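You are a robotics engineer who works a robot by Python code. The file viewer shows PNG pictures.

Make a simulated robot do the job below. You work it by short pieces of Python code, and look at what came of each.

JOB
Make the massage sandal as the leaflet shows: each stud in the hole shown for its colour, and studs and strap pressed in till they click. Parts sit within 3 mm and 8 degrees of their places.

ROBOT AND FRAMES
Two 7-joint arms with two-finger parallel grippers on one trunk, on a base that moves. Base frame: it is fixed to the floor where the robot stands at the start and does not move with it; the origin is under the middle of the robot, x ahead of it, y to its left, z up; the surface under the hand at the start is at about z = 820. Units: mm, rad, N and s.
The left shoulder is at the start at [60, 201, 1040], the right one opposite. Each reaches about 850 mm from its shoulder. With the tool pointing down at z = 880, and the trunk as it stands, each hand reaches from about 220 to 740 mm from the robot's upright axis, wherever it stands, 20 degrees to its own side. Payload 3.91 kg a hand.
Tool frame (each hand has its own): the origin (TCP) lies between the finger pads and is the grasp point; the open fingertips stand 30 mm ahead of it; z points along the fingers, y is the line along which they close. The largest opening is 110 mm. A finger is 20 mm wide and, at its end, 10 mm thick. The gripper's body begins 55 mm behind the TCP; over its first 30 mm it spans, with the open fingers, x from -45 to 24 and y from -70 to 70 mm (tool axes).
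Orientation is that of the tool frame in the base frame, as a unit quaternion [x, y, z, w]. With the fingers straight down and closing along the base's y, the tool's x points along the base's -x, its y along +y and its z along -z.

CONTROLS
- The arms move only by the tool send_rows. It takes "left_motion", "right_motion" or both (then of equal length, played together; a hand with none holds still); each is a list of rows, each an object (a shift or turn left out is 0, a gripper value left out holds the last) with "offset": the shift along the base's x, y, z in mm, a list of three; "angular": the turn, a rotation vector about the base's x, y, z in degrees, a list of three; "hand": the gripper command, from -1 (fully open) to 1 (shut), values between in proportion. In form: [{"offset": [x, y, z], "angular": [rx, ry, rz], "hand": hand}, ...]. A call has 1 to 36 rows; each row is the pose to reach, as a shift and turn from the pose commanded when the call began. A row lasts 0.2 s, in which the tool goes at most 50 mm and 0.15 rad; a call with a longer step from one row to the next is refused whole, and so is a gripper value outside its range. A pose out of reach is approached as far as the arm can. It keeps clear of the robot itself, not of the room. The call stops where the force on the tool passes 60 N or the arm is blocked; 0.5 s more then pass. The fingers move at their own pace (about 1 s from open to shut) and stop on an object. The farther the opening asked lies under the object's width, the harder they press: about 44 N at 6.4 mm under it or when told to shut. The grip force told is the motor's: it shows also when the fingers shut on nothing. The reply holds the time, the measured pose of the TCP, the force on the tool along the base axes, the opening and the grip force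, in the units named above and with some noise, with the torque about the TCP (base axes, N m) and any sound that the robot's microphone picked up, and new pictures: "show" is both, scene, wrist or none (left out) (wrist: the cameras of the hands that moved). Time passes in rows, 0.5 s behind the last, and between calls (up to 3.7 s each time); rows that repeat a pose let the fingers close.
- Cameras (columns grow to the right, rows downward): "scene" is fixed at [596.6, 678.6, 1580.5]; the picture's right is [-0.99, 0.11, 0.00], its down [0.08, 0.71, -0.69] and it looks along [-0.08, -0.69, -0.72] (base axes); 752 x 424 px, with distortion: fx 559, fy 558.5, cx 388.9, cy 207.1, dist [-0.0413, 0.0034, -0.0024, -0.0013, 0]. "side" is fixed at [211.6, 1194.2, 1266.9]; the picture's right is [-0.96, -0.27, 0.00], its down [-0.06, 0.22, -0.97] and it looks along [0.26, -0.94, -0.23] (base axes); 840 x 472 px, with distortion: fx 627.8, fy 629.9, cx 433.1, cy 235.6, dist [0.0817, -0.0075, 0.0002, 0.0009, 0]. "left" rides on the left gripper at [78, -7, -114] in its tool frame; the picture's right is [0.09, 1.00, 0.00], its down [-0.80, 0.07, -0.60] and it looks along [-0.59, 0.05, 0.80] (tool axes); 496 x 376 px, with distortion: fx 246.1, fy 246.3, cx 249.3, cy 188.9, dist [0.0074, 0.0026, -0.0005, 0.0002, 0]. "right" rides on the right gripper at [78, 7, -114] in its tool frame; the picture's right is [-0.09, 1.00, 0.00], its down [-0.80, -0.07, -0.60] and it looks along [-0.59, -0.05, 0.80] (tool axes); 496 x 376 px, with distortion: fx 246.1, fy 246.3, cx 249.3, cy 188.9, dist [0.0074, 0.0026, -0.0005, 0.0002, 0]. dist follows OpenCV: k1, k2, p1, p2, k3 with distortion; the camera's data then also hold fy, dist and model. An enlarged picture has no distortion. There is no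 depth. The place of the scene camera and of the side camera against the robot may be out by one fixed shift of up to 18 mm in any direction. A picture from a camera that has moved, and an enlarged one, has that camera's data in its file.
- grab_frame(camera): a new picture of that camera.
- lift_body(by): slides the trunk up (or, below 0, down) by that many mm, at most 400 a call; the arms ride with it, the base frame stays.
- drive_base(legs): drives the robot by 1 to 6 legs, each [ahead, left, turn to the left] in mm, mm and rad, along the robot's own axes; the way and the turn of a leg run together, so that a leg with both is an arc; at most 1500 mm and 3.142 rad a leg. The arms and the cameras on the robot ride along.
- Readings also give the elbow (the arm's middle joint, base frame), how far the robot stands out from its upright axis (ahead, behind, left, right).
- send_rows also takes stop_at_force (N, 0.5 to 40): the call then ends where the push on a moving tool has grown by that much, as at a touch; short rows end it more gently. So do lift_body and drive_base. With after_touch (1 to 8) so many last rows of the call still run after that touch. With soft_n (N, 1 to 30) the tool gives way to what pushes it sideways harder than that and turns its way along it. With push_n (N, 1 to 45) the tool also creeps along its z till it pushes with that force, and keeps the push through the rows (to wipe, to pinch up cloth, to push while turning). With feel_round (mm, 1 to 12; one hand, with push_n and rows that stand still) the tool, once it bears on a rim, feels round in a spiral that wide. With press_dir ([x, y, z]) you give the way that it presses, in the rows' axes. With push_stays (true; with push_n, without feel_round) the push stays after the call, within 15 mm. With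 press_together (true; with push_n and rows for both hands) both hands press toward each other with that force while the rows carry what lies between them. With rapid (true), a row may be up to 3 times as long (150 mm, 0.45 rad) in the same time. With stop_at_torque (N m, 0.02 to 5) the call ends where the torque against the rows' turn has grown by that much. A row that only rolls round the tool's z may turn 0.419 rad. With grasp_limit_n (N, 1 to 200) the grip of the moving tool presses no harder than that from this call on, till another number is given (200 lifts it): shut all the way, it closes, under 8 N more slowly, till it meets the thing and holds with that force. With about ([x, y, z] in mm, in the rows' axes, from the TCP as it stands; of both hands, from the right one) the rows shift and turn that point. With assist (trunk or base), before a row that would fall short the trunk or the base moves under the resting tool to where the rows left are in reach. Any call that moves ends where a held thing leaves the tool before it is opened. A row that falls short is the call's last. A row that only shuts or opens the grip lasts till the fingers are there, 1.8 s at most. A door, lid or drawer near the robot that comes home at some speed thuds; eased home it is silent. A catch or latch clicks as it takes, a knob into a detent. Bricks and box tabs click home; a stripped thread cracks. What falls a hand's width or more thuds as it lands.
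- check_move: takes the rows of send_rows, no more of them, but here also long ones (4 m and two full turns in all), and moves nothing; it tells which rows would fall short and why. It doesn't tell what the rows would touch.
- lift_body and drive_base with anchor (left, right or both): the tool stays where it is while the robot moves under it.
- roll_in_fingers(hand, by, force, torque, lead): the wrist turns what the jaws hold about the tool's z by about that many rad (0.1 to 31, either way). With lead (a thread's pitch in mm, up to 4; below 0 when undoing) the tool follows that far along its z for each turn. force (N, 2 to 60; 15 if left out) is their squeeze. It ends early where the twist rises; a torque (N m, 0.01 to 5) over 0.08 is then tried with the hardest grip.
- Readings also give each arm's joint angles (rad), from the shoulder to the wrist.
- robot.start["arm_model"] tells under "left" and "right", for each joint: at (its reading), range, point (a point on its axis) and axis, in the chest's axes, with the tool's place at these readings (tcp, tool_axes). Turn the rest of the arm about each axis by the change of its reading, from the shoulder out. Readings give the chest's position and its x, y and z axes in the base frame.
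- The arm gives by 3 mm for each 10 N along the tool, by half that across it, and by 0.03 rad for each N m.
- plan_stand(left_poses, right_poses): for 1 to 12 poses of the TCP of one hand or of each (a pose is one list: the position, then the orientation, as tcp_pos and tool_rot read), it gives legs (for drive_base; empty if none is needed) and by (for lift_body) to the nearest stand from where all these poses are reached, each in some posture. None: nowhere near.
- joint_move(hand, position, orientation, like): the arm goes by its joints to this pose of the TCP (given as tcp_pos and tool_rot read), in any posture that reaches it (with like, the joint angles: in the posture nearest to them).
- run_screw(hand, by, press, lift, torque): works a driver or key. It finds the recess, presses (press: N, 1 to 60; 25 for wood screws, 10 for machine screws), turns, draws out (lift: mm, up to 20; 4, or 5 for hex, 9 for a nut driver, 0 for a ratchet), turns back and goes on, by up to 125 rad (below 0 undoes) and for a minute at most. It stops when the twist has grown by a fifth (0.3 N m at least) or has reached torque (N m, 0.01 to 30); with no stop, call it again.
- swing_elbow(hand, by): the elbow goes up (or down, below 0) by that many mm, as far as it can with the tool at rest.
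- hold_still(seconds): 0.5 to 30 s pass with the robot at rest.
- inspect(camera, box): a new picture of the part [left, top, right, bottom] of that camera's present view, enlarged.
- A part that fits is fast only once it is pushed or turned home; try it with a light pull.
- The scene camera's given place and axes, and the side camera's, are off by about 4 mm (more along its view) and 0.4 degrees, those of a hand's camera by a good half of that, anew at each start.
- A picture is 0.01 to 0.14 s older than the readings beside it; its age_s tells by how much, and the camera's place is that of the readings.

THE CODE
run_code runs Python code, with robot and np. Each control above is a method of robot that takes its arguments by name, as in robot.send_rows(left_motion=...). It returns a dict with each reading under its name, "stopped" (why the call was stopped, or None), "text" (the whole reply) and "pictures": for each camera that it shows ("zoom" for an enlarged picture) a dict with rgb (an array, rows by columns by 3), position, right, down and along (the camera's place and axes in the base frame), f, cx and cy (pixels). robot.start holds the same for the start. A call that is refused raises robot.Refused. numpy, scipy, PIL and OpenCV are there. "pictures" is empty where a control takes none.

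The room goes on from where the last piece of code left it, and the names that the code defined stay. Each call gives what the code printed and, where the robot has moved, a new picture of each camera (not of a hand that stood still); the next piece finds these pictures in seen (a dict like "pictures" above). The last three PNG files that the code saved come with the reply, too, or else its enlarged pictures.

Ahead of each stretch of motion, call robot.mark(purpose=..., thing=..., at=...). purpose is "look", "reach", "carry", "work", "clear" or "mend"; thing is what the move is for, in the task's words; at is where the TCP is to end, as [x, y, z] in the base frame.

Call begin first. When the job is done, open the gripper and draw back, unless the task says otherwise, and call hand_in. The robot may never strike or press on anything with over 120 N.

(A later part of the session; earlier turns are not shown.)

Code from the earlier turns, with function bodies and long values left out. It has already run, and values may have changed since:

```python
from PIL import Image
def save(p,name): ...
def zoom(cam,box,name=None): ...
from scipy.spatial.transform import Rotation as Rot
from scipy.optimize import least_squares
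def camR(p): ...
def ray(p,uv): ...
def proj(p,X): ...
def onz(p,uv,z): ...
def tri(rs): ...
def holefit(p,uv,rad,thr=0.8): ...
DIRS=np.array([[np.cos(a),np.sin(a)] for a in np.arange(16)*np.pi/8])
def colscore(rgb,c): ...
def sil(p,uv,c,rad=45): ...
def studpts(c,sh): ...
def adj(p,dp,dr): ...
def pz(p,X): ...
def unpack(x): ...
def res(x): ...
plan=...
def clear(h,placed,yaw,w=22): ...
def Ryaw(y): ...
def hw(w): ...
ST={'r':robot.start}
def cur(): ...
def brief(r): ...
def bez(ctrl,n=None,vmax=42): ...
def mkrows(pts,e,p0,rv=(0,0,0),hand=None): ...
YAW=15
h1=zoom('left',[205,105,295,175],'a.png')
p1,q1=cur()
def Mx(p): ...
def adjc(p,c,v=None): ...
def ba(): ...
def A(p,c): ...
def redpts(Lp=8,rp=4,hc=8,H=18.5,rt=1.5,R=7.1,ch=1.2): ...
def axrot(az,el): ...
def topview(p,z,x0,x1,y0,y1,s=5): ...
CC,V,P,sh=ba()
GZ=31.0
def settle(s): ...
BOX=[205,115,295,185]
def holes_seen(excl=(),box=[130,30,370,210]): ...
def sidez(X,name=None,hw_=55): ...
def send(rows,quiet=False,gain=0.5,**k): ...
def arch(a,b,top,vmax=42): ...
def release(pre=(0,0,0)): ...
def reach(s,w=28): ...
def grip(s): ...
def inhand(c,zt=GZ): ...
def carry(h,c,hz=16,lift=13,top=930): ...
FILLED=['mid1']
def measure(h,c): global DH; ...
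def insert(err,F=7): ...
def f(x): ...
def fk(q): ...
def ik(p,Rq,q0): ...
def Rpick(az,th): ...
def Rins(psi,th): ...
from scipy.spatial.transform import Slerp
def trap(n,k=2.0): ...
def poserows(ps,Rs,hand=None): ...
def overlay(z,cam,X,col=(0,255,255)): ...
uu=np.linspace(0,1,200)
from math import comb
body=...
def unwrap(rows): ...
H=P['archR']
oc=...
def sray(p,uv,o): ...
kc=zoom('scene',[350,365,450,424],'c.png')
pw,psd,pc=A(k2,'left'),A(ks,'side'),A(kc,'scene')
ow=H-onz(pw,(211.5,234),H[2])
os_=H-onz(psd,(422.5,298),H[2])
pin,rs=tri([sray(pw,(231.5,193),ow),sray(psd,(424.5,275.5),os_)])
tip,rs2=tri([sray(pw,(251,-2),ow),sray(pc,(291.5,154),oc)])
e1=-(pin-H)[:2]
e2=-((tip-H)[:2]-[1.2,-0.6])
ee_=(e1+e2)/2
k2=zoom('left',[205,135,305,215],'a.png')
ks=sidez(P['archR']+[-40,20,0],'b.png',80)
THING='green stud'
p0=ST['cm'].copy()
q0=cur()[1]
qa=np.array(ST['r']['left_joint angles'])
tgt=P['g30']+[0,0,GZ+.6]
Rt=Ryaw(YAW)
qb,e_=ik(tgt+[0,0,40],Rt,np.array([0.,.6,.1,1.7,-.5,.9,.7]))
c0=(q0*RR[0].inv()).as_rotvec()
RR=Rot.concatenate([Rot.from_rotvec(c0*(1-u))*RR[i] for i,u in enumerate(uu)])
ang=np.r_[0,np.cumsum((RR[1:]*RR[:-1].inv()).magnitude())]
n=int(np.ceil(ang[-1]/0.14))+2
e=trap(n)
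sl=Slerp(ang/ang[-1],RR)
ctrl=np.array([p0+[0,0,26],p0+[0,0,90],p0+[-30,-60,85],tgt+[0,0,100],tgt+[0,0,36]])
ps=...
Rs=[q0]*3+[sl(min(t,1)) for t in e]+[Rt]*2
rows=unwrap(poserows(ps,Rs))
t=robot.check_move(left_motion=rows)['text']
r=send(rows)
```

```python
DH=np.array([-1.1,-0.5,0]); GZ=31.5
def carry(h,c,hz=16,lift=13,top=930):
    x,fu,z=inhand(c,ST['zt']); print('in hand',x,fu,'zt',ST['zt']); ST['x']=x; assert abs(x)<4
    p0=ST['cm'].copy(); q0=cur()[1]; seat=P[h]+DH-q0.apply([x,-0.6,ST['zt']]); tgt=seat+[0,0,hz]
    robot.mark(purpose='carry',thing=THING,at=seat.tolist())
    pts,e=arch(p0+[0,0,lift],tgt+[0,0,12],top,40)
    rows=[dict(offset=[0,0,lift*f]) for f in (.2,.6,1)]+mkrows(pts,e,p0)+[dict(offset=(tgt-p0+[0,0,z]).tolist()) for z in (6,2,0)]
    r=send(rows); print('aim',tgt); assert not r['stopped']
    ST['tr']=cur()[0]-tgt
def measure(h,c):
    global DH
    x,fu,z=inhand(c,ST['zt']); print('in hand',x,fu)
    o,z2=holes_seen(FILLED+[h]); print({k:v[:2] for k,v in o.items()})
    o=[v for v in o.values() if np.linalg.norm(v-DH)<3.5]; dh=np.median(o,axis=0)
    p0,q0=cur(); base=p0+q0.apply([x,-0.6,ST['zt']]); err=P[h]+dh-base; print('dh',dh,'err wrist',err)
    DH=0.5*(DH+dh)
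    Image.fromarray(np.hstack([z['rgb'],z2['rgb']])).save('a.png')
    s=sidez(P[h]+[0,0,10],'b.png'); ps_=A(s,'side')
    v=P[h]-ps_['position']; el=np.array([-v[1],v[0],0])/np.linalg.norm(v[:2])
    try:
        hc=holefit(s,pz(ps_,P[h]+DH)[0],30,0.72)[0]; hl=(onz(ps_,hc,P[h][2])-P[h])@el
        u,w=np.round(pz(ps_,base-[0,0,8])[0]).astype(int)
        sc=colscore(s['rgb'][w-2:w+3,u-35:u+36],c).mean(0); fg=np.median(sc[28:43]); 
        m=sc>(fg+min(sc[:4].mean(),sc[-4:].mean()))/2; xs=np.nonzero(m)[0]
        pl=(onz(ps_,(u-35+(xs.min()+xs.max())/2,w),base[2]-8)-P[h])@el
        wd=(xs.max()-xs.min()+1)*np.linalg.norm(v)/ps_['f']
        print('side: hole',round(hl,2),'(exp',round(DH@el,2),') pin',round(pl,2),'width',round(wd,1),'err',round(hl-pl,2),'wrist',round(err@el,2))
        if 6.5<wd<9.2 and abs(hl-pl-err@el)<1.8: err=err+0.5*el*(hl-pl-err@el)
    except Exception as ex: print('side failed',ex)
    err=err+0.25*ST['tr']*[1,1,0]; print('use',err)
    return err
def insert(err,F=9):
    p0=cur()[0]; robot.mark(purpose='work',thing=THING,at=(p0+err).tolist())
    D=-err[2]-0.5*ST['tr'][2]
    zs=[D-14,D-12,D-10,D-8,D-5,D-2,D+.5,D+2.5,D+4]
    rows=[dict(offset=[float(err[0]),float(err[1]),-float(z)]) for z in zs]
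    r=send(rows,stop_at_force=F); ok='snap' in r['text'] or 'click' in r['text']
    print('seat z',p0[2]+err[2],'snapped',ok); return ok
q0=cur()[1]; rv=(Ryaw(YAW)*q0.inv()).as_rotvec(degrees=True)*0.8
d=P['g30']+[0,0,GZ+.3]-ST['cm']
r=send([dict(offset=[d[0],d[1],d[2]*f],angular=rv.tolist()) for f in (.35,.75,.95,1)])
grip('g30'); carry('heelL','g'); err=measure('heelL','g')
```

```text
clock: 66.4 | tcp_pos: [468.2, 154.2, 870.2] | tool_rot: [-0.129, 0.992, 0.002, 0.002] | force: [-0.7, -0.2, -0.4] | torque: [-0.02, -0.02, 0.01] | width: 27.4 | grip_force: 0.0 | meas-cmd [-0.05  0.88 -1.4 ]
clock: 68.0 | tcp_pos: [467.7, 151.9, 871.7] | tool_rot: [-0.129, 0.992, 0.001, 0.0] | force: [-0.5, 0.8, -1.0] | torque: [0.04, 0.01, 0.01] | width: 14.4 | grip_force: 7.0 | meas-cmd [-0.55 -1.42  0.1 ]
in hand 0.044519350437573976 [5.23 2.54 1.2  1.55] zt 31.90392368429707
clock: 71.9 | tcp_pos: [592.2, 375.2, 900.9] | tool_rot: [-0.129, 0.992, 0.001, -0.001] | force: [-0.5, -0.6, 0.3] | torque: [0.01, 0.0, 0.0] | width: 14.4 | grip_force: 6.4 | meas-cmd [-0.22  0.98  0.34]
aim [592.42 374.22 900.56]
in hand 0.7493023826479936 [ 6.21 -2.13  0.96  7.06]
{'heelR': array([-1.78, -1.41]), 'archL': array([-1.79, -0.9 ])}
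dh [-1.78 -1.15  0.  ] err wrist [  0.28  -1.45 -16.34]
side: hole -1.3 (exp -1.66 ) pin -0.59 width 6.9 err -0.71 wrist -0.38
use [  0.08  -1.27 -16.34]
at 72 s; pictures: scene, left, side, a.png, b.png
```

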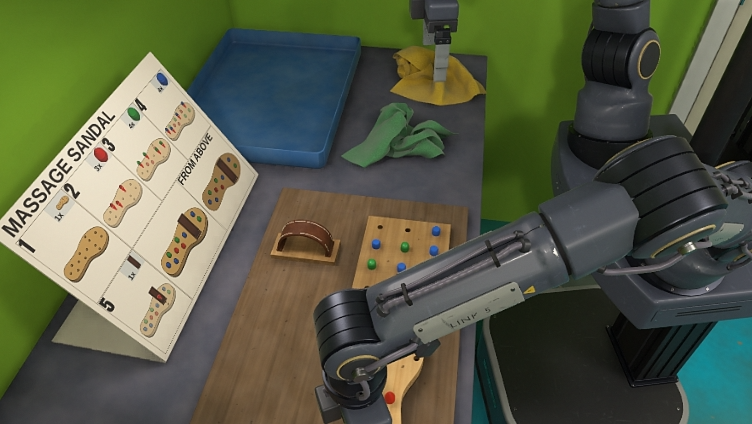

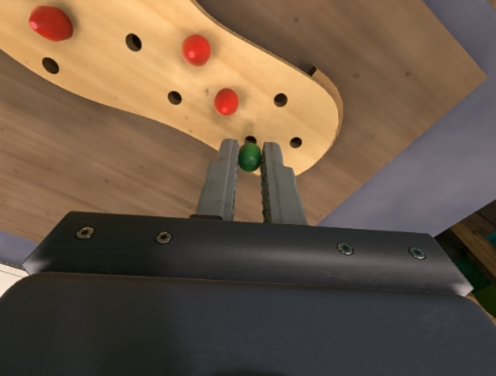

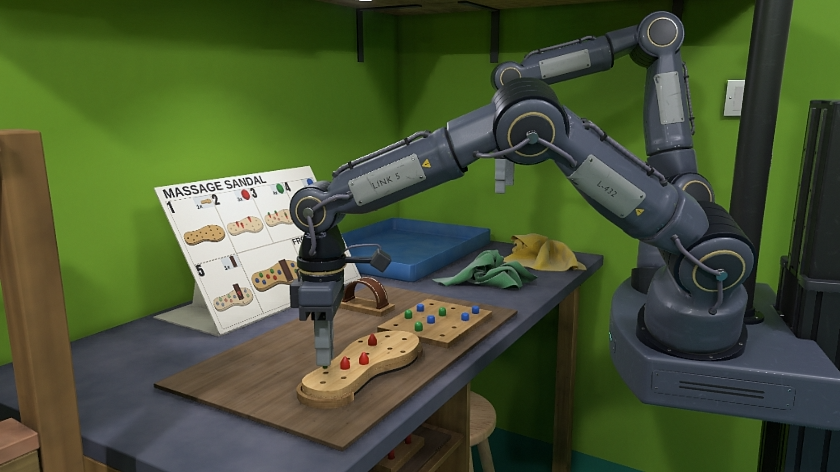

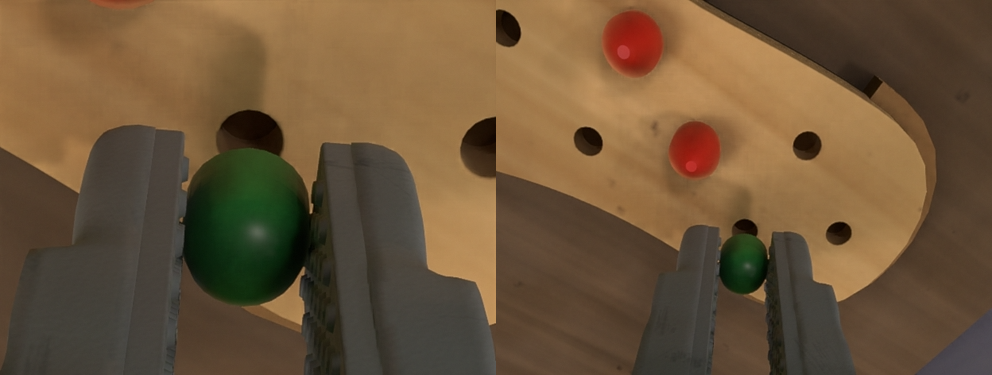

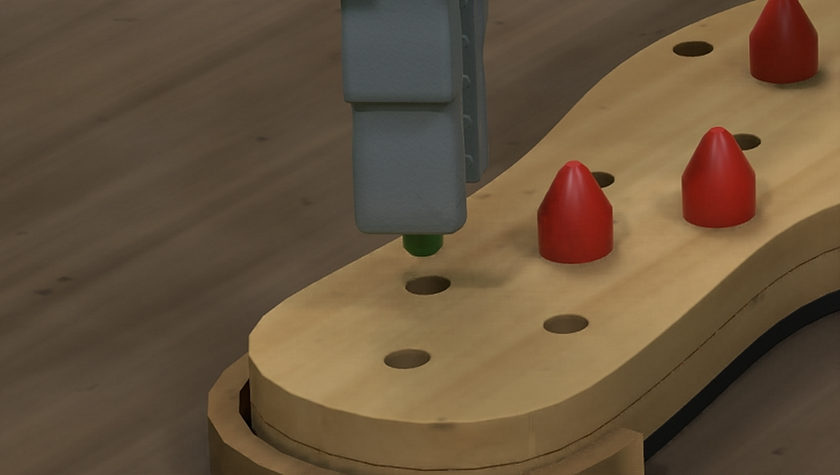

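```python
pl0=robot.start['pictures']['left']
MTC=Rot.concatenate([Rot.from_quat(robot.start['left_tool_rot']).inv()*Rot.from_matrix(camR(pl0)),q1.inv()*Rot.from_matrix(camR(h1))]).mean()
def picpose(z):
    Rq=Rot.from_matrix(camR(z))*MTC.inv(); return z['position']-Rq.apply([77.8,-6.8,-114.4]),Rq
z=zoom('left',BOX); pp_,qq_=picpose(z); print(pp_,cur()[0])
# the fingers centre the stud: calibrate that line from its outline (184..311 px)
pts=studpts('g',sh)*[1,1,-1]
def mid(y):
    u=pz(A(z,'left'),pp_+qq_.apply(pts+[0,y,32]))[:,0]; return (u.max()+u.min())/2
Y0=least_squares(lambda y:mid(y[0])-247.5,[0]).x[0]; print('Y0',Y0)
def inhand(c,zt=GZ):
    z=zoom('left',BOX); p=A(z,'left'); p0,q0=picpose(z)
    s=sil(z,(248,195),c,125); pts=studpts(c,sh)*[1,1,-1]
    use=[3,4,5,11,12,13]
    f=lambda x:((pz(p,p0+q0.apply(pts+[x[0],Y0,zt]))@DIRS.T).max(0)-s)[use]
    so=least_squares(f,[0],loss='soft_l1',f_scale=2); return so.x[0],so.fun,z
def carry(h,c,hz=16,lift=13,top=930):
    ST['zt']=0.5*(ST['zt']+picpose(zoom('left',BOX))[0][2]-P['E'][2])
    x,fu,z=inhand(c,ST['zt']); print('in hand',round(x,2),fu,'zt',round(ST['zt'],2)); ST['x']=x; assert abs(x)<4
    p0=ST['cm'].copy(); q0=cur()[1]; seat=P[h]+DH-q0.apply([x,Y0,ST['zt']]); tgt=seat+[0,0,hz]
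    robot.mark(purpose='carry',thing=THING,at=seat.tolist())
    pts,e=arch(p0+[0,0,lift],tgt+[0,0,12],top,40)
    rows=[dict(offset=[0,0,lift*f]) for f in (.2,.6,1)]+mkrows(pts,e,p0)+[dict(offset=(tgt-p0+[0,0,z]).tolist()) for z in (6,2,0)]
    r=send(rows); print('aim',tgt); assert not r['stopped']
    ST['tr']=np.zeros(3)
def measure(h,c):
    global DH
    x,fu,z=inhand(c,ST['zt']); print('in hand',round(x,2),fu)
    o,z2=holes_seen(FILLED+[h],box=[100,10,400,235]); print({k:v[:2] for k,v in o.items()})
    o=[v for v in o.values() if np.linalg.norm(v-DH)<3.5]
    pa=A(z2,'left')
    for n in FILLED:   # seated studs serve as marks too
        cc=dict((b,a[0]) for a,b in plan)[n]; X=P[n]+DH+studpts(cc,sh); uv=pz(pa,X)
        if uv.min()<8 or uv[:,0].max()>488 or uv[:,1].max()>335 or (uv[:,1].max()>205 and uv[:,0].max()>165 and uv[:,0].min()<335): continue
        s=sil(z2,uv.mean(0),cc,50)
        so=least_squares(lambda d:(pz(pa,X+[d[0],d[1],0])@DIRS.T).max(0)-s,[0,0])
        if np.abs(so.fun).max()<3: o.append(DH+[*so.x,0]); print(n,o[-1][:2],end='; ')
    dh=np.median(o,axis=0)
    p0,q0=picpose(z2); base=p0+q0.apply([x,Y0,ST['zt']]); err=P[h]+dh-base; print('pic pose',p0,'dh',dh,'err wrist',err)
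    DH=0.5*(DH+dh)
    Image.fromarray(np.hstack([z['rgb'],z2['rgb']])).save('a.png')
    s=sidez(P[h]+[0,0,10],'b.png'); ps_=A(s,'side')
    v=P[h]-ps_['position']; el=np.array([-v[1],v[0],0])/np.linalg.norm(v[:2])
    try:
        hc=holefit(s,pz(ps_,P[h]+DH)[0],30,0.72)[0]; hl=(onz(ps_,hc,P[h][2])-P[h])@el
        u,w=np.round(pz(ps_,base-[0,0,7.5])[0]).astype(int)
        sc=colscore(s['rgb'][w-2:w+3,u-35:u+36],c).mean(0); fg=np.median(sc[28:43]); 
        m=sc>(fg+min(sc[:4].mean(),sc[-4:].mean()))/2; xs=np.nonzero(m)[0]
        pl=(onz(ps_,(u-35+(xs.min()+xs.max())/2,w),base[2]-7.5)-P[h])@el
        wd=(xs.max()-xs.min()+1)*np.linalg.norm(v)/ps_['f']
        print('side: hole',round(hl,2),'(exp',round(DH@el,2),') pin',round(pl,2),'width',round(wd,1),'err',round(hl-pl,2),'wrist',round(err@el,2))
        if 6.5<wd<9.2 and abs(hl-pl-err@el)<1.5 and abs(hl-DH@el)<1.2: err=err+0.5*el*(hl-pl-err@el)
    except Exception as ex: print('side failed',ex)
    print('use',err)
    return err
ST['tr']=np.zeros(3)
err=measure('heelL','g'); assert np.linalg.norm(err[:2])<2
ok=insert(err); zoom('left',BOX,'c.png');
```

```text
[592.89 374.19 900.23] [592.2 375.2 900.9]
Y0 -0.9897983506460323
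in hand 0.39 [ 1.54 -0.51 -0.49  1.33 -0.73 -0.19]
{'heelR': array([-1.8 , -1.51]), 'archL': array([-1.83, -0.95]), 'mid2': array([-1.62, -0.81])}
mid1 [-1.92 -1.18]; archR [-1.87 -0.9 ]; pic pose [592.89 374.19 900.23] dh [-1.83 -0.95  0.  ] err wrist [ -0.87   0.14 -15.67]
side: hole -1.3 (exp -1.86 ) pin -0.61 width 7.3 err -0.69 wrist -0.73
use [ -0.86   0.15 -15.67]
clock: 74.1 | tcp_pos: [594.0, 375.3, 885.2] | tool_rot: [-0.128, 0.992, 0.0, 0.0] | force: [-1.1, -2.1, 7.8] | torque: [-0.09, 0.05, -0.01] | width: 14.4 | grip_force: 7.2 | heard: snap | meas-cmd [2.55 0.45 4.14]
seat z 885.2266703966416 snapped True
at 74 s; pictures: scene, left, side, a.png, b.png, c.png
```

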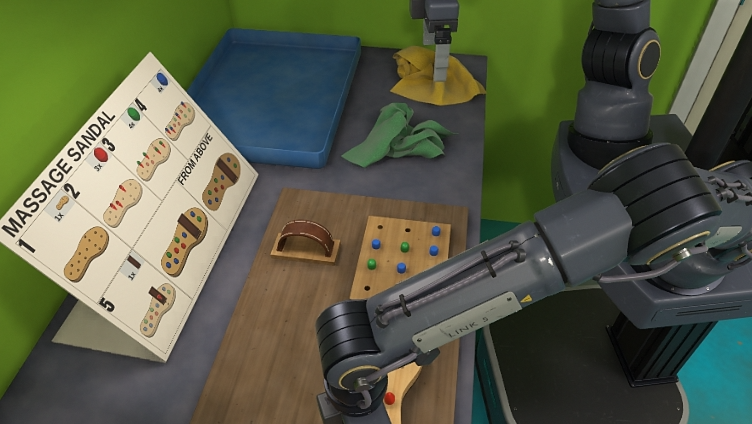

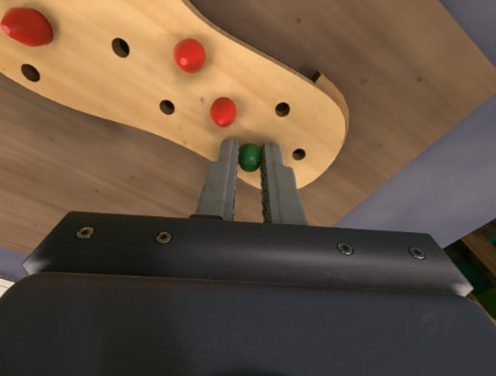

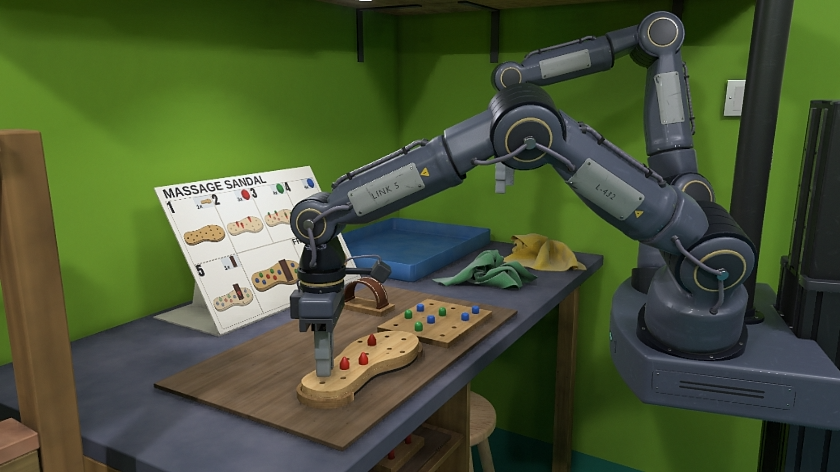

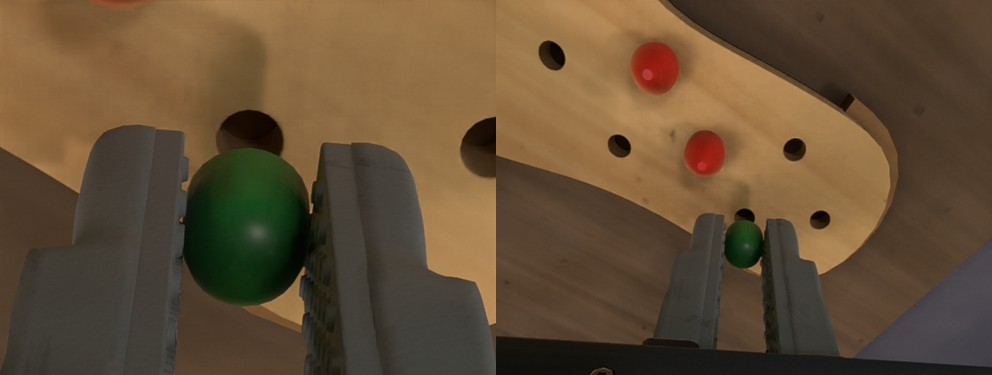

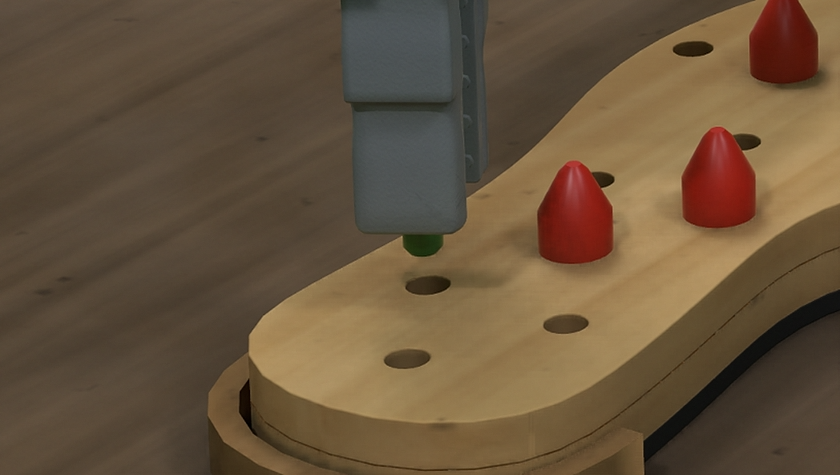

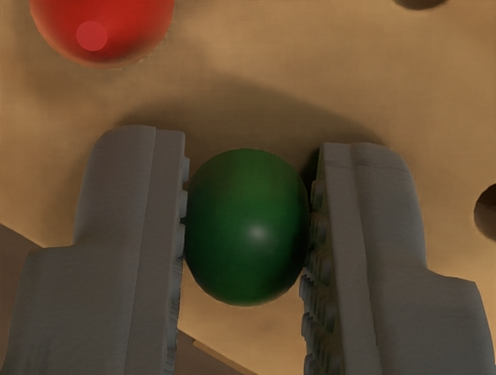

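```python
FILLED.append('heelL')
ST['cm']=ST['cm']-0.5*np.array([2.55,0.45,4.14])+[0.3,-0.5,-0.3]
def send(rows,quiet=False,gain=0.5,**k):
    r=robot.send_rows(left_motion=rows,show='wrist',**k)
    pic=r['pictures'].get('left') or robot.grab_frame(camera='left')['pictures']['left']
    m=picpose(pic)[0]; r=dict(r); r['left_tcp_pos']=m.tolist(); ST['r']=r
    c=ST['cm']+rows[-1].get('offset',[0,0,0])
    if r['stopped'] or 'about' in k or 'push_n' in k: ST['cm']=m
    else: ST['cm']=c+(gain if abs(r['left_force'][2])<2.5 else 0)*(m-c)
    if not quiet: print(' | '.join(l.replace('left_','') for l in r['text'].split('\n') if not l.startswith(('right','trunk','robot x','stands','chest','left_joint','left_elbow','left joints','left_tool_rot'))),'| pic',m,'pic-cmd',m-c)
    return r
def letgo(): release((0,0,float(max(0,cur()[0][2]-ST['cm'][2]-0.5))))
def fetch(s,h):
    reach(s); grip(s); carry(h,s[0]); return measure(h,s[0])
letgo(); err=fetch('g31','archL')
```

```text
clock: 75.0 | tcp_pos: [594.2, 376.7, 885.6] | force: [0.2, -0.3, 0.2] | torque: [0.01, -0.03, 0.0] | width: 21.2 | grip_force: 0.0 | pic [593.76 376.54 884.89] pic-cmd [2.01 2.19 0.19]
clock: 78.3 | tcp_pos: [516.8, 141.6, 872.5] | force: [0.2, -0.2, -0.2] | torque: [0.0, -0.03, 0.01] | width: 28.4 | grip_force: 0.0 | pic [517.68 141.25 872.98] pic-cmd [1.   0.27 1.39]
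aim [516.68 140.98 871.6 ]
clock: 80.0 | tcp_pos: [515.3, 140.9, 871.6] | force: [0.4, 0.3, 1.2] | torque: [0.04, 0.0, -0.01] | width: 14.2 | grip_force: 10.8 | pic [516.67 140.68 872.15] pic-cmd [-0.02 -0.29  0.55]
in hand -1.44 [-1.18 -2.25 -2.7  -2.22 -2.16 -1.08] zt 32.35
clock: 83.3 | tcp_pos: [578.0, 319.7, 899.7] | force: [-0.6, 0.1, -0.2] | torque: [-0.04, -0.01, 0.0] | width: 14.2 | grip_force: 10.4 | pic [578.26 320.85 899.35] pic-cmd [-0.25  1.95 -1.66]
aim [578.51 318.9  901.01]
in hand -1.5 [-1.13 -3.56 -3.74 -1.69 -2.57 -1.9 ]
{'heel': array([-0.27,  0.45]), 'heelR': array([-0.03,  0.58]), 'mid2': array([0.3 , 1.55]), 'ballR': array([0.61, 1.83]), 'strapL': array([0.08, 2.12])}
ballL [0.34 2.04]; pic pose [578.26 320.85 899.35] dh [0.08 1.55 0.  ] err wrist [  1.9    0.55 -14.34]
side: hole -1.83 (exp -0.58 ) pin -2.94 width 4.9 err 1.11 wrist 1.96
use [  1.9    0.55 -14.34]
at 83 s; pictures: scene, left, side, a.png, b.png
```

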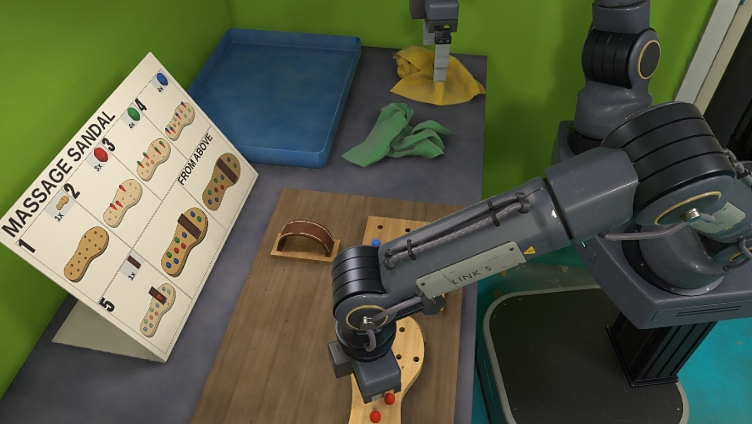

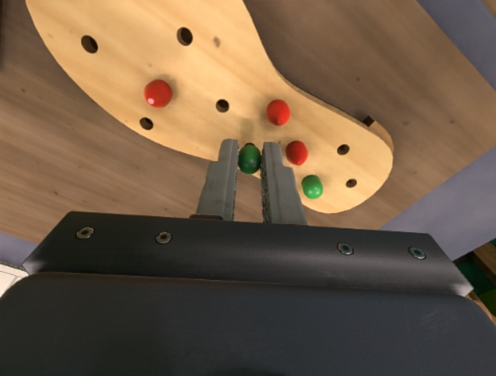

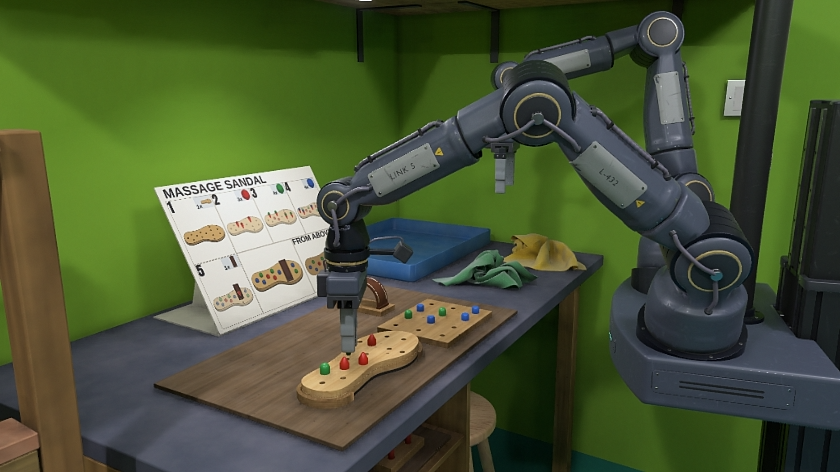

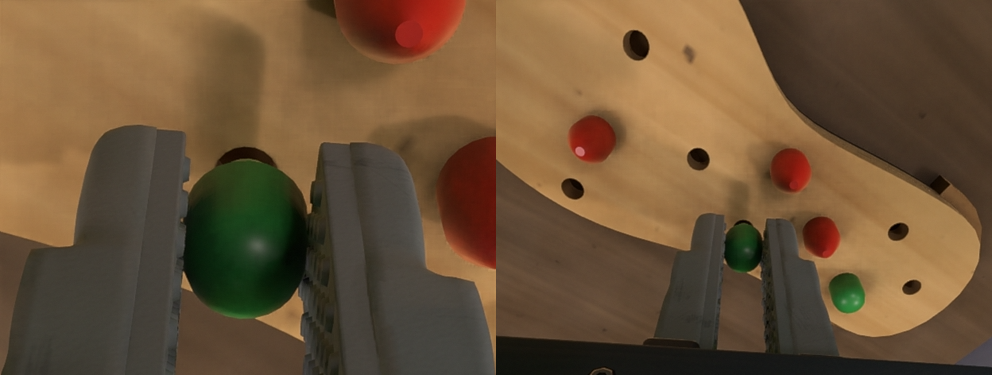

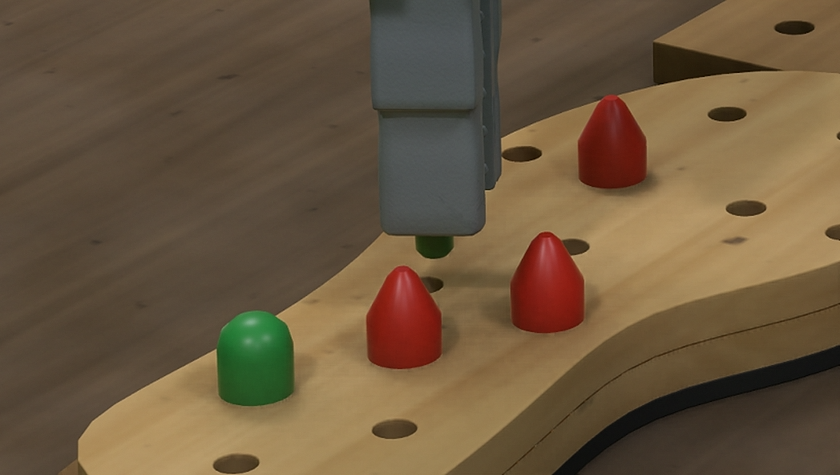

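```python
COL=dict((b,a[0]) for a,b in plan)
def solefit(h):
    o,z2=holes_seen(FILLED+[h],box=[100,10,400,235]); pa=A(z2,'left')
    hs=[(n,pz(pa,P[n]+v)[0]) for n,v in o.items() if np.linalg.norm(v-DH)<5]; ss=[]
    for n in FILLED:
        X=P[n]+studpts(COL[n],sh); uv=pz(pa,X+DH)
        if uv.min()<8 or uv[:,0].max()>488 or uv[:,1].max()>335 or (uv[:,1].max()>205 and uv[:,0].max()>172 and uv[:,0].min()<325): continue
        s=sil(z2,uv.mean(0),COL[n],50)
        so=least_squares(lambda d:(pz(pa,X+[d[0],d[1],0])@DIRS.T).max(0)-s+d[2],[0,0,0])
        if np.abs(so.fun).max()<2.5 and abs(so.x[2])<3: ss.append((P[n]+[0,0,8],pz(pa,P[n]+[*so.x[:2],8])[0]))
    def f(d): return np.concatenate([pz(pa,P[n]+d)[0]-uv for n,uv in hs]+[0.4*(pz(pa,X+d)[0]-uv) for X,uv in ss]+[[0.25*d[2]]])
    so=least_squares(f,np.zeros(3),loss='soft_l1',f_scale=.7); print('marks',len(hs),len(ss),'max res',np.abs(so.fun).max().round(2))
    return so.x,z2
def measure(h,c):
    global DH
    x,fu,z=inhand(c,ST['zt']); print('in hand',round(x,2),fu)
    dh,z2=solefit(h)
    p0,q0=picpose(z2); base=p0+q0.apply([x,Y0,ST['zt']]); err=P[h]+dh-base; print('dh',dh,'err wrist',err)
    Image.fromarray(np.hstack([z['rgb'],z2['rgb']])).save('a.png')
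    s=sidez(P[h]+[0,0,10],'b.png')
    DH=DH+0.5*err*[1,1,0]
    return err
def send(rows,quiet=False,gain=0.3,**k):
    r=robot.send_rows(left_motion=rows,**k); ST['r']=r
    m=np.array(r['left_tcp_pos']); c=ST['cm']+rows[-1].get('offset',[0,0,0])
    if r['stopped'] or 'push_n' in k: ST['cm']=np.r_[(c+gain*(m-c))[:2],m[2]]
    else: ST['cm']=c+(gain if abs(r['left_force'][2])<2.5 else 0)*(m-c)
    if not quiet: print(' | '.join(l.replace('left_','') for l in r['text'].split('\n') if not l.startswith(('right','trunk','robot x','stands','chest','left_joint','left_elbow','left joints','left_tool_rot'))),'| meas-cmd',m-c)
    return r
def grip(s):
    d=P[s]+[0,0,GZ+.3]-ST['cm']; assert np.linalg.norm(d)<4
    if np.linalg.norm(d)<1.2: rows=[dict(hand=1.0)]
    else: rows=[dict(offset=d.tolist()),dict(offset=d.tolist(),hand=1.0)]
    r=send(rows,grasp_limit_n=10); assert 13<r['left_width']<15.5
    ST['zt']=ST['cm'][2]-P[s][2]
def carry(h,c,hz=16,lift=13,top=930):
    x,fu,z=inhand(c,ST['zt']); print('in hand',round(x,2),fu,'zt',round(ST['zt'],2)); ST['x']=x; assert abs(x)<4
    p0=ST['cm'].copy(); q0=cur()[1]; seat=P[h]+DH-q0.apply([x,Y0,ST['zt']]); tgt=seat+[0,0,hz]
    robot.mark(purpose='carry',thing=THING,at=seat.tolist())
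    pts,e=arch(p0+[0,0,lift],tgt+[0,0,12],top,40)
    rows=[dict(offset=[0,0,lift*f]) for f in (.2,.6,1)]+mkrows(pts,e,p0)+[dict(offset=(tgt-p0+[0,0,z]).tolist()) for z in (6,2,0)]
    r=send(rows); print('aim',tgt); assert not r['stopped']
ST['zt']=32.1; ST['cm']=np.array([578.5,319.5,900.7]); DH=np.array([-1.5,-0.5,0])
err=measure('archL','g'); assert np.linalg.norm(err[:2]-[2.5,0.8])<1
ok=insert(err); zoom('left',BOX,'c.png');
```

```text
in hand -1.35 [-0.93 -3.45 -3.75 -1.84 -2.39 -1.55]
marks 5 3 max res 0.59
dh [ 0.76  1.62 -1.57] err wrist [  2.72   0.65 -16.17]
clock: 85.9 | tcp_pos: [580.2, 319.4, 885.8] | force: [-0.3, 0.8, 1.4] | torque: [0.0, -0.02, -0.02] | width: 14.2 | grip_force: 10.5 | heard: snap | stopped in row 9 (left hand): the force on the tool changed by as much as was asked; the commanded pose now lies on the row's line, as far along as the tool got | meas-cmd [-1.02 -0.75  5.27]
seat z 883.1864054210787 snapped True
at 86 s; pictures: scene, left, side, a.png, b.png, c.png
```

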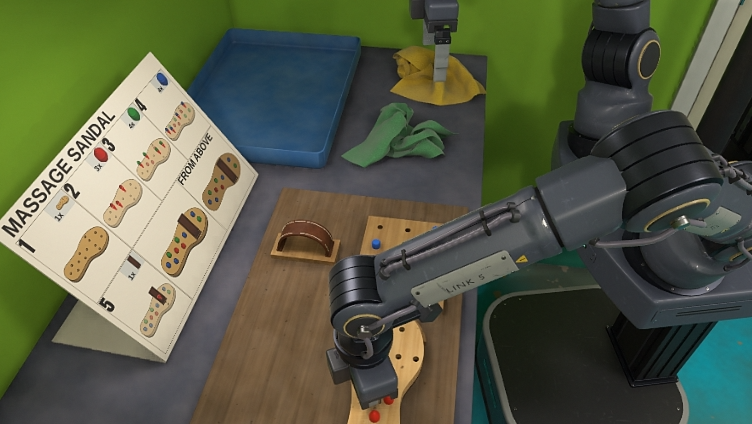

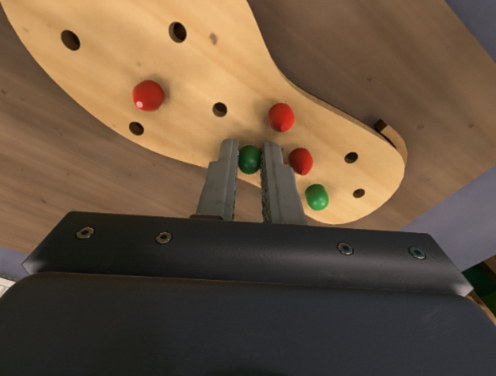

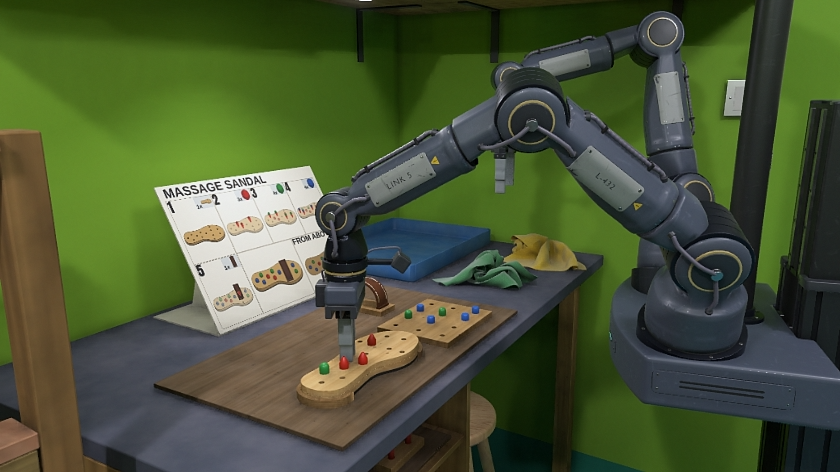

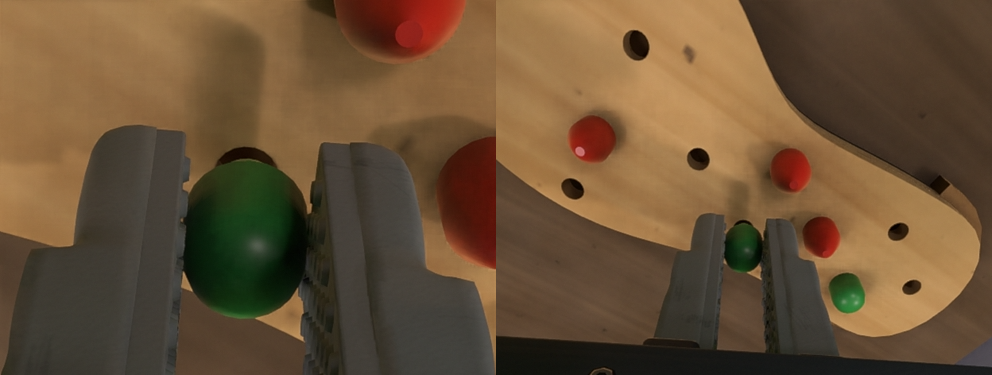

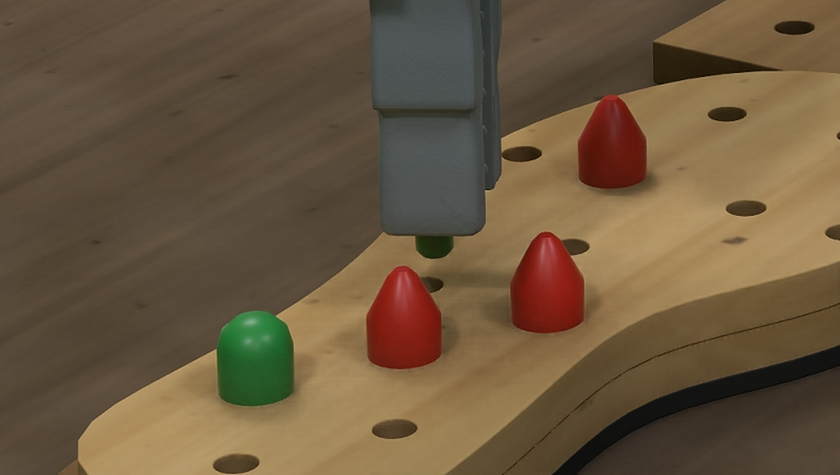

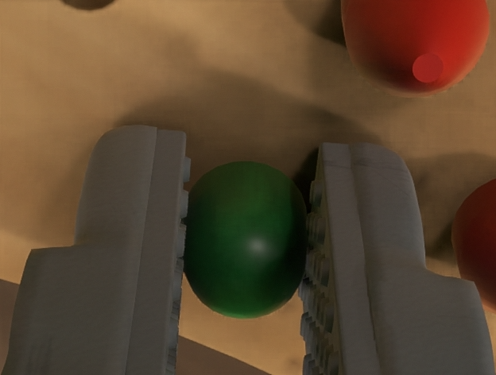

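```python
def seated(h):
    FILLED.append(h)
    if ST['r']['stopped']: ST['cm'][2]=P[h][2]+ST['zt']-0.3*max(0,ST['r']['left_force'][2])
def letgo():
    F=ST['r']['left_force'][2]
    release((0,0,float(0.35*F) if F>2.5 else 0))
def job(s,h):
    err=fetch(s,h); assert np.linalg.norm(err[:2])<3.2 and 14<-err[2]<18.5
    ok=insert(err); zoom('left',BOX,'c.png'); assert ok
    seated(h)
seated('archL'); letgo(); job('g22','ballR')
```

```text
clock: 86.6 | tcp_pos: [580.7, 317.6, 885.2] | force: [-1.0, 0.2, -0.5] | mean force: [0.25, 0.41, 0.2] | torque: [-0.04, 0.0, 0.02] | width: 21.1 | grip_force: 0.0 | meas-cmd [-0.21 -2.32  0.86]
clock: 89.9 | tcp_pos: [554.7, 84.7, 870.5] | force: [0.0, -0.1, 0.4] | torque: [-0.01, -0.02, 0.0] | width: 28.1 | grip_force: 0.1 | meas-cmd [ 0.74 -0.15 -1.1 ]
aim [553.96  84.85 871.6 ]
clock: 91.5 | tcp_pos: [554.4, 85.0, 870.9] | force: [0.6, 0.8, 0.3] | mean force: [0.04, 0.34, 0.14] | torque: [0.02, 0.0, 0.0] | width: 14.0 | grip_force: 11.1 | meas-cmd [ 0.22  0.19 -0.37]
in hand 1.59 [ 1.27 -0.83 -1.79 -1.31 -0.41  0.35] zt 31.36
clock: 94.8 | tcp_pos: [530.9, 263.6, 899.8] | force: [0.2, -1.1, -0.3] | torque: [-0.01, -0.01, 0.01] | width: 14.0 | grip_force: 11.4 | meas-cmd [-0.61 -0.73 -0.22]
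aim [531.51 264.33 900.02]
in hand 1.64 [2.86 0.77 0.66 1.68 0.35 1.41]
marks 4 1 max res 0.85
dh [-0.24  0.07 -0.73] err wrist [  0.64   0.85 -16.64]
clock: 97.4 | tcp_pos: [531.3, 266.8, 884.7] | force: [-0.7, -1.5, 2.2] | torque: [-0.07, 0.0, -0.03] | width: 14.0 | grip_force: 10.9 | heard: snap | stopped in row 9 (left hand): the force on the tool changed by as much as was asked; the commanded pose now lies on the row's line, as far along as the tool got | meas-cmd [-0.67  1.83  5.38]
seat z 883.161687650672 snapped True
at 97 s; pictures: scene, left, side, a.png, b.png, c.png
```

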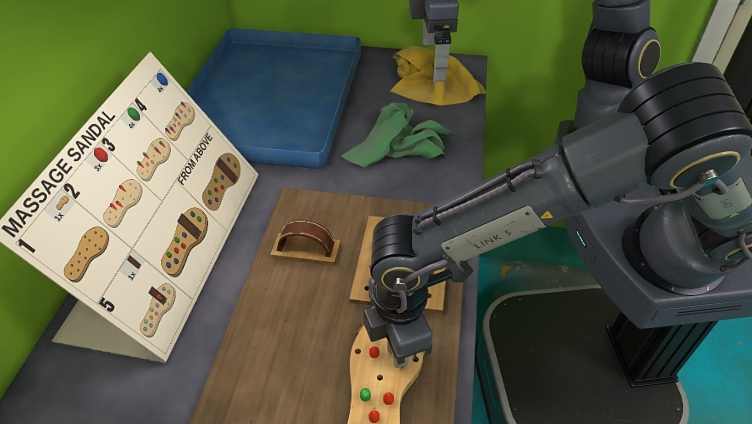

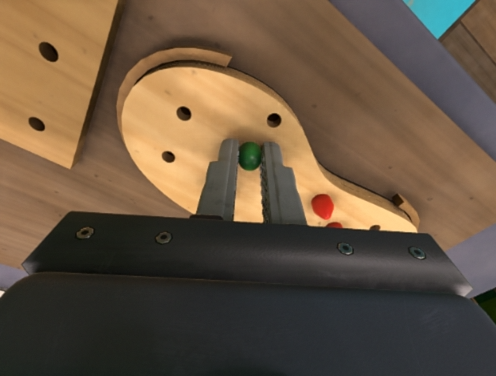

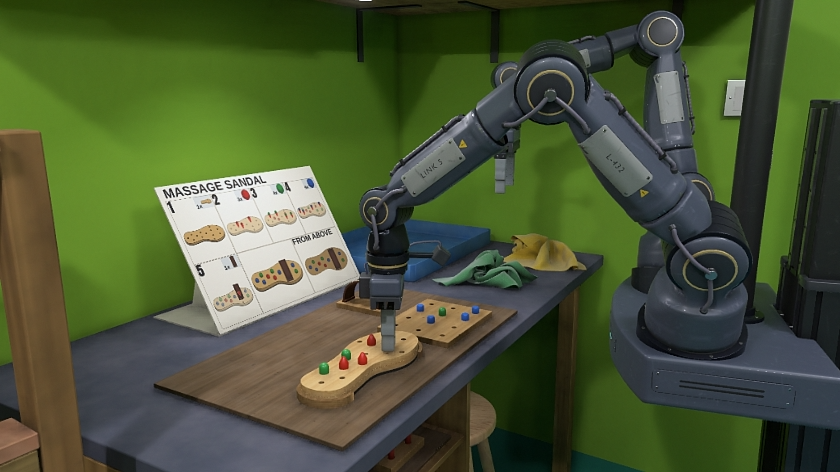

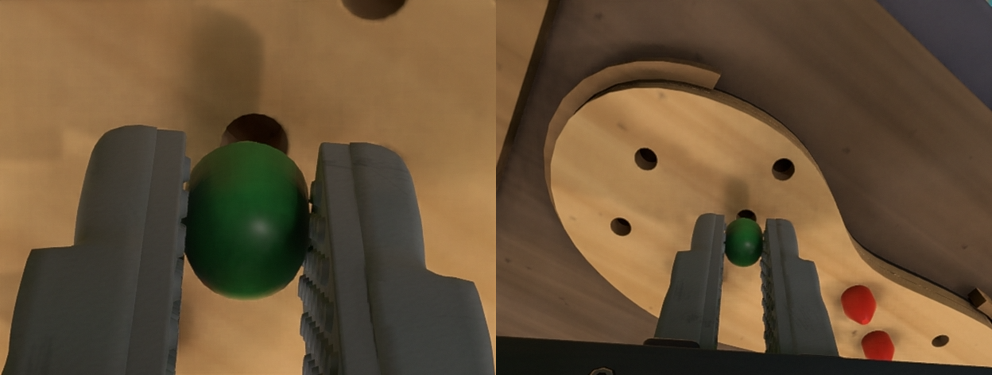

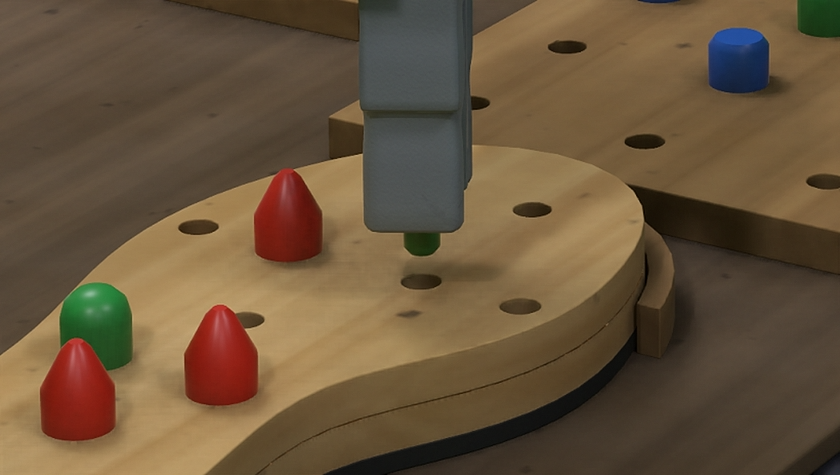

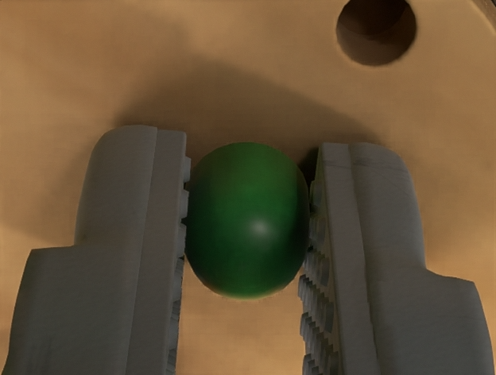

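```python
letgo(); err=fetch('g11','toeR')
```

```text
clock: 98.1 | tcp_pos: [530.8, 267.4, 884.3] | force: [-0.7, 0.2, 0.6] | mean force: [0.0, -0.58, 1.2] | torque: [-0.01, -0.01, -0.02] | width: 20.9 | grip_force: 0.0 | meas-cmd [-0.97  1.88  0.94]
clock: 101.4 | tcp_pos: [494.2, 53.6, 872.6] | force: [-0.3, 0.0, 0.5] | torque: [0.0, -0.01, 0.0] | width: 27.8 | grip_force: 0.0 | meas-cmd [-0.14 -0.16  1.  ]
aim [494.34  53.76 871.6 ]
clock: 102.7 | tcp_pos: [494.6, 53.8, 872.8] | force: [0.2, 1.9, 0.4] | mean force: [0.0, 0.14, 0.06] | torque: [0.02, -0.01, 0.03] | width: 14.3 | grip_force: 5.9 | meas-cmd [0.3  0.09 0.9 ]
in hand 0.64 [ 0.29 -0.86 -2.22 -0.86 -0.71 -0.51] zt 32.37
clock: 105.8 | tcp_pos: [519.0, 220.1, 899.3] | force: [0.8, 0.0, -0.2] | torque: [0.01, 0.04, 0.03] | width: 14.3 | grip_force: 5.9 | meas-cmd [-1.48  0.44 -1.74]
aim [520.48 219.66 901.04]
in hand 0.62 [ 1.42 -0.38 -1.26  0.07 -0.52  0.08]
marks 1 0 max res 0.0
dh [-0.01  1.16  0.  ] err wrist [  0.87   0.54 -15.71]
at 106 s; pictures: scene, left, side, a.png, b.png
```

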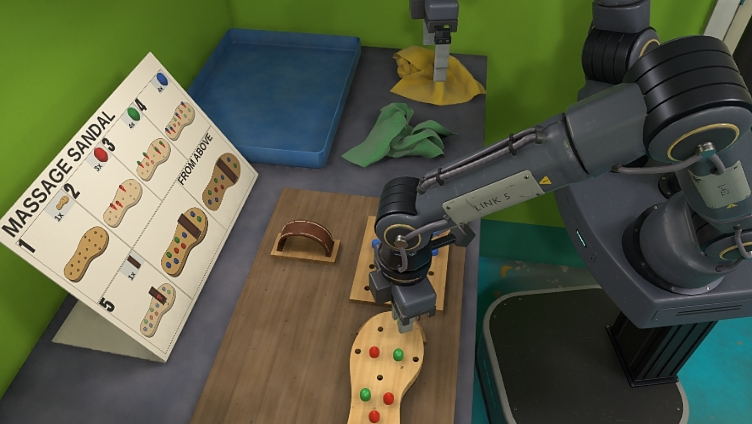

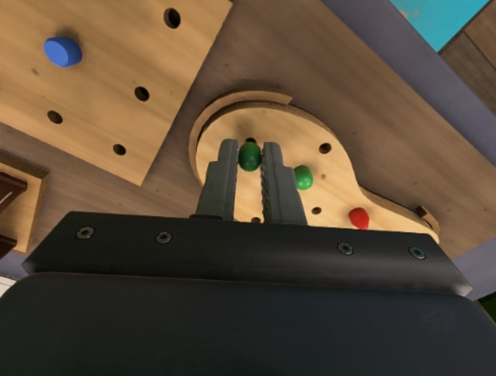

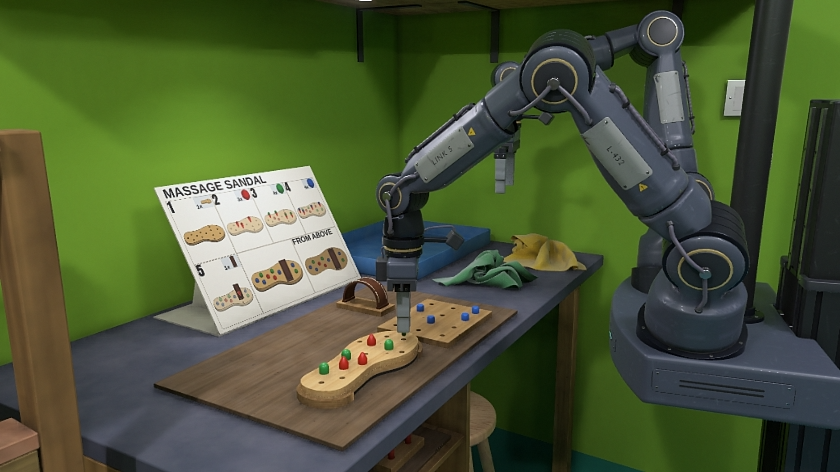

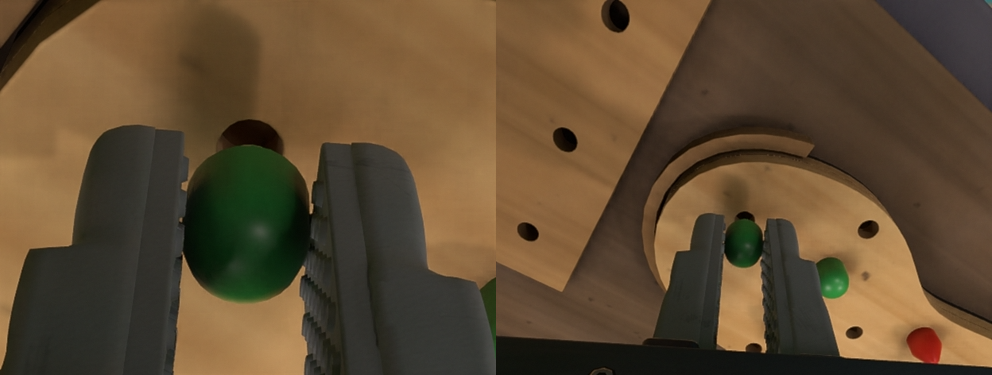

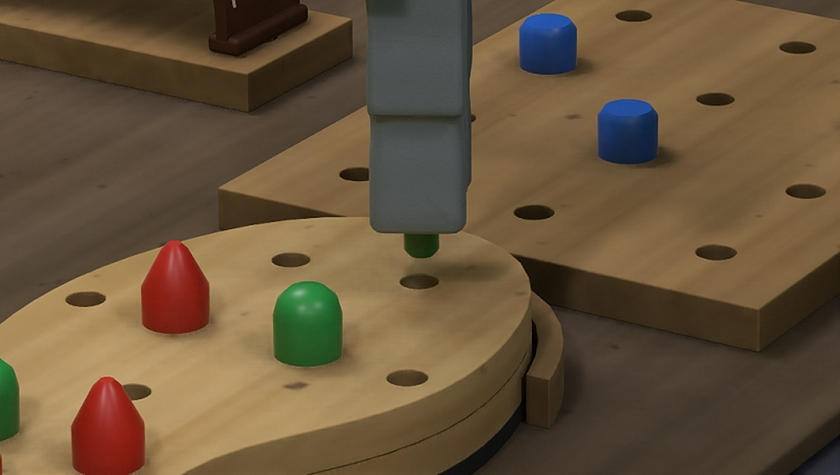

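```python
ok=insert(np.array([0.6,0.3,-15.7])); assert ok
seated('toeR'); letgo(); THING='blue stud'
err=fetch('b21','heel')
```

```text
clock: 108.4 | tcp_pos: [520.3, 219.2, 883.9] | force: [1.0, 0.8, -1.7] | torque: [0.0, -0.04, 0.0] | width: 14.1 | grip_force: 7.2 | heard: snap | stopped in row 9 (left hand): the force on the tool changed by as much as was asked; the commanded pose now lies on the row's line, as far along as the tool got | meas-cmd [-0.34 -0.89  3.09]
seat z 883.5999999999999 snapped True
clock: 109.3 | tcp_pos: [519.6, 219.6, 884.0] | force: [-0.2, 0.8, -0.2] | mean force: [0.07, 0.23, 0.08] | torque: [0.02, -0.01, 0.0] | width: 24.5 | grip_force: 0.0 | meas-cmd [-0.94 -0.22 -1.03]
clock: 111.8 | tcp_pos: [505.0, 96.9, 869.9] | force: [0.4, 0.2, 0.7] | torque: [0.01, 0.01, -0.02] | width: 28.0 | grip_force: 0.4 | meas-cmd [-0.49 -0.46 -1.7 ]
aim [505.49  97.36 871.6 ]
clock: 113.4 | tcp_pos: [504.1, 97.1, 869.7] | force: [0.2, 0.1, -0.4] | mean force: [-0.03, 0.11, 0.0] | torque: [0.0, 0.01, -0.02] | width: 14.3 | grip_force: 6.4 | meas-cmd [-1.24 -0.12 -1.39]
in hand -0.5 [-5.8  -0.83 -2.03 -2.02 -1.92 -1.03] zt 30.88
clock: 117.9 | tcp_pos: [585.5, 407.3, 899.8] | force: [-0.3, -0.1, -0.4] | torque: [0.04, -0.03, 0.01] | width: 14.3 | grip_force: 6.4 | meas-cmd [1.81 1.53 0.26]
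aim [583.69 405.77 899.54]
in hand -0.44 [ 1.54 -0.58 -1.47 -0.14 -0.81  0.33]
marks 1 2 max res 0.23
dh [ 0.48  0.54 -0.5 ] err wrist [ -1.44  -1.33 -17.04]
at 118 s; pictures: scene, left, side, a.png, b.png
```

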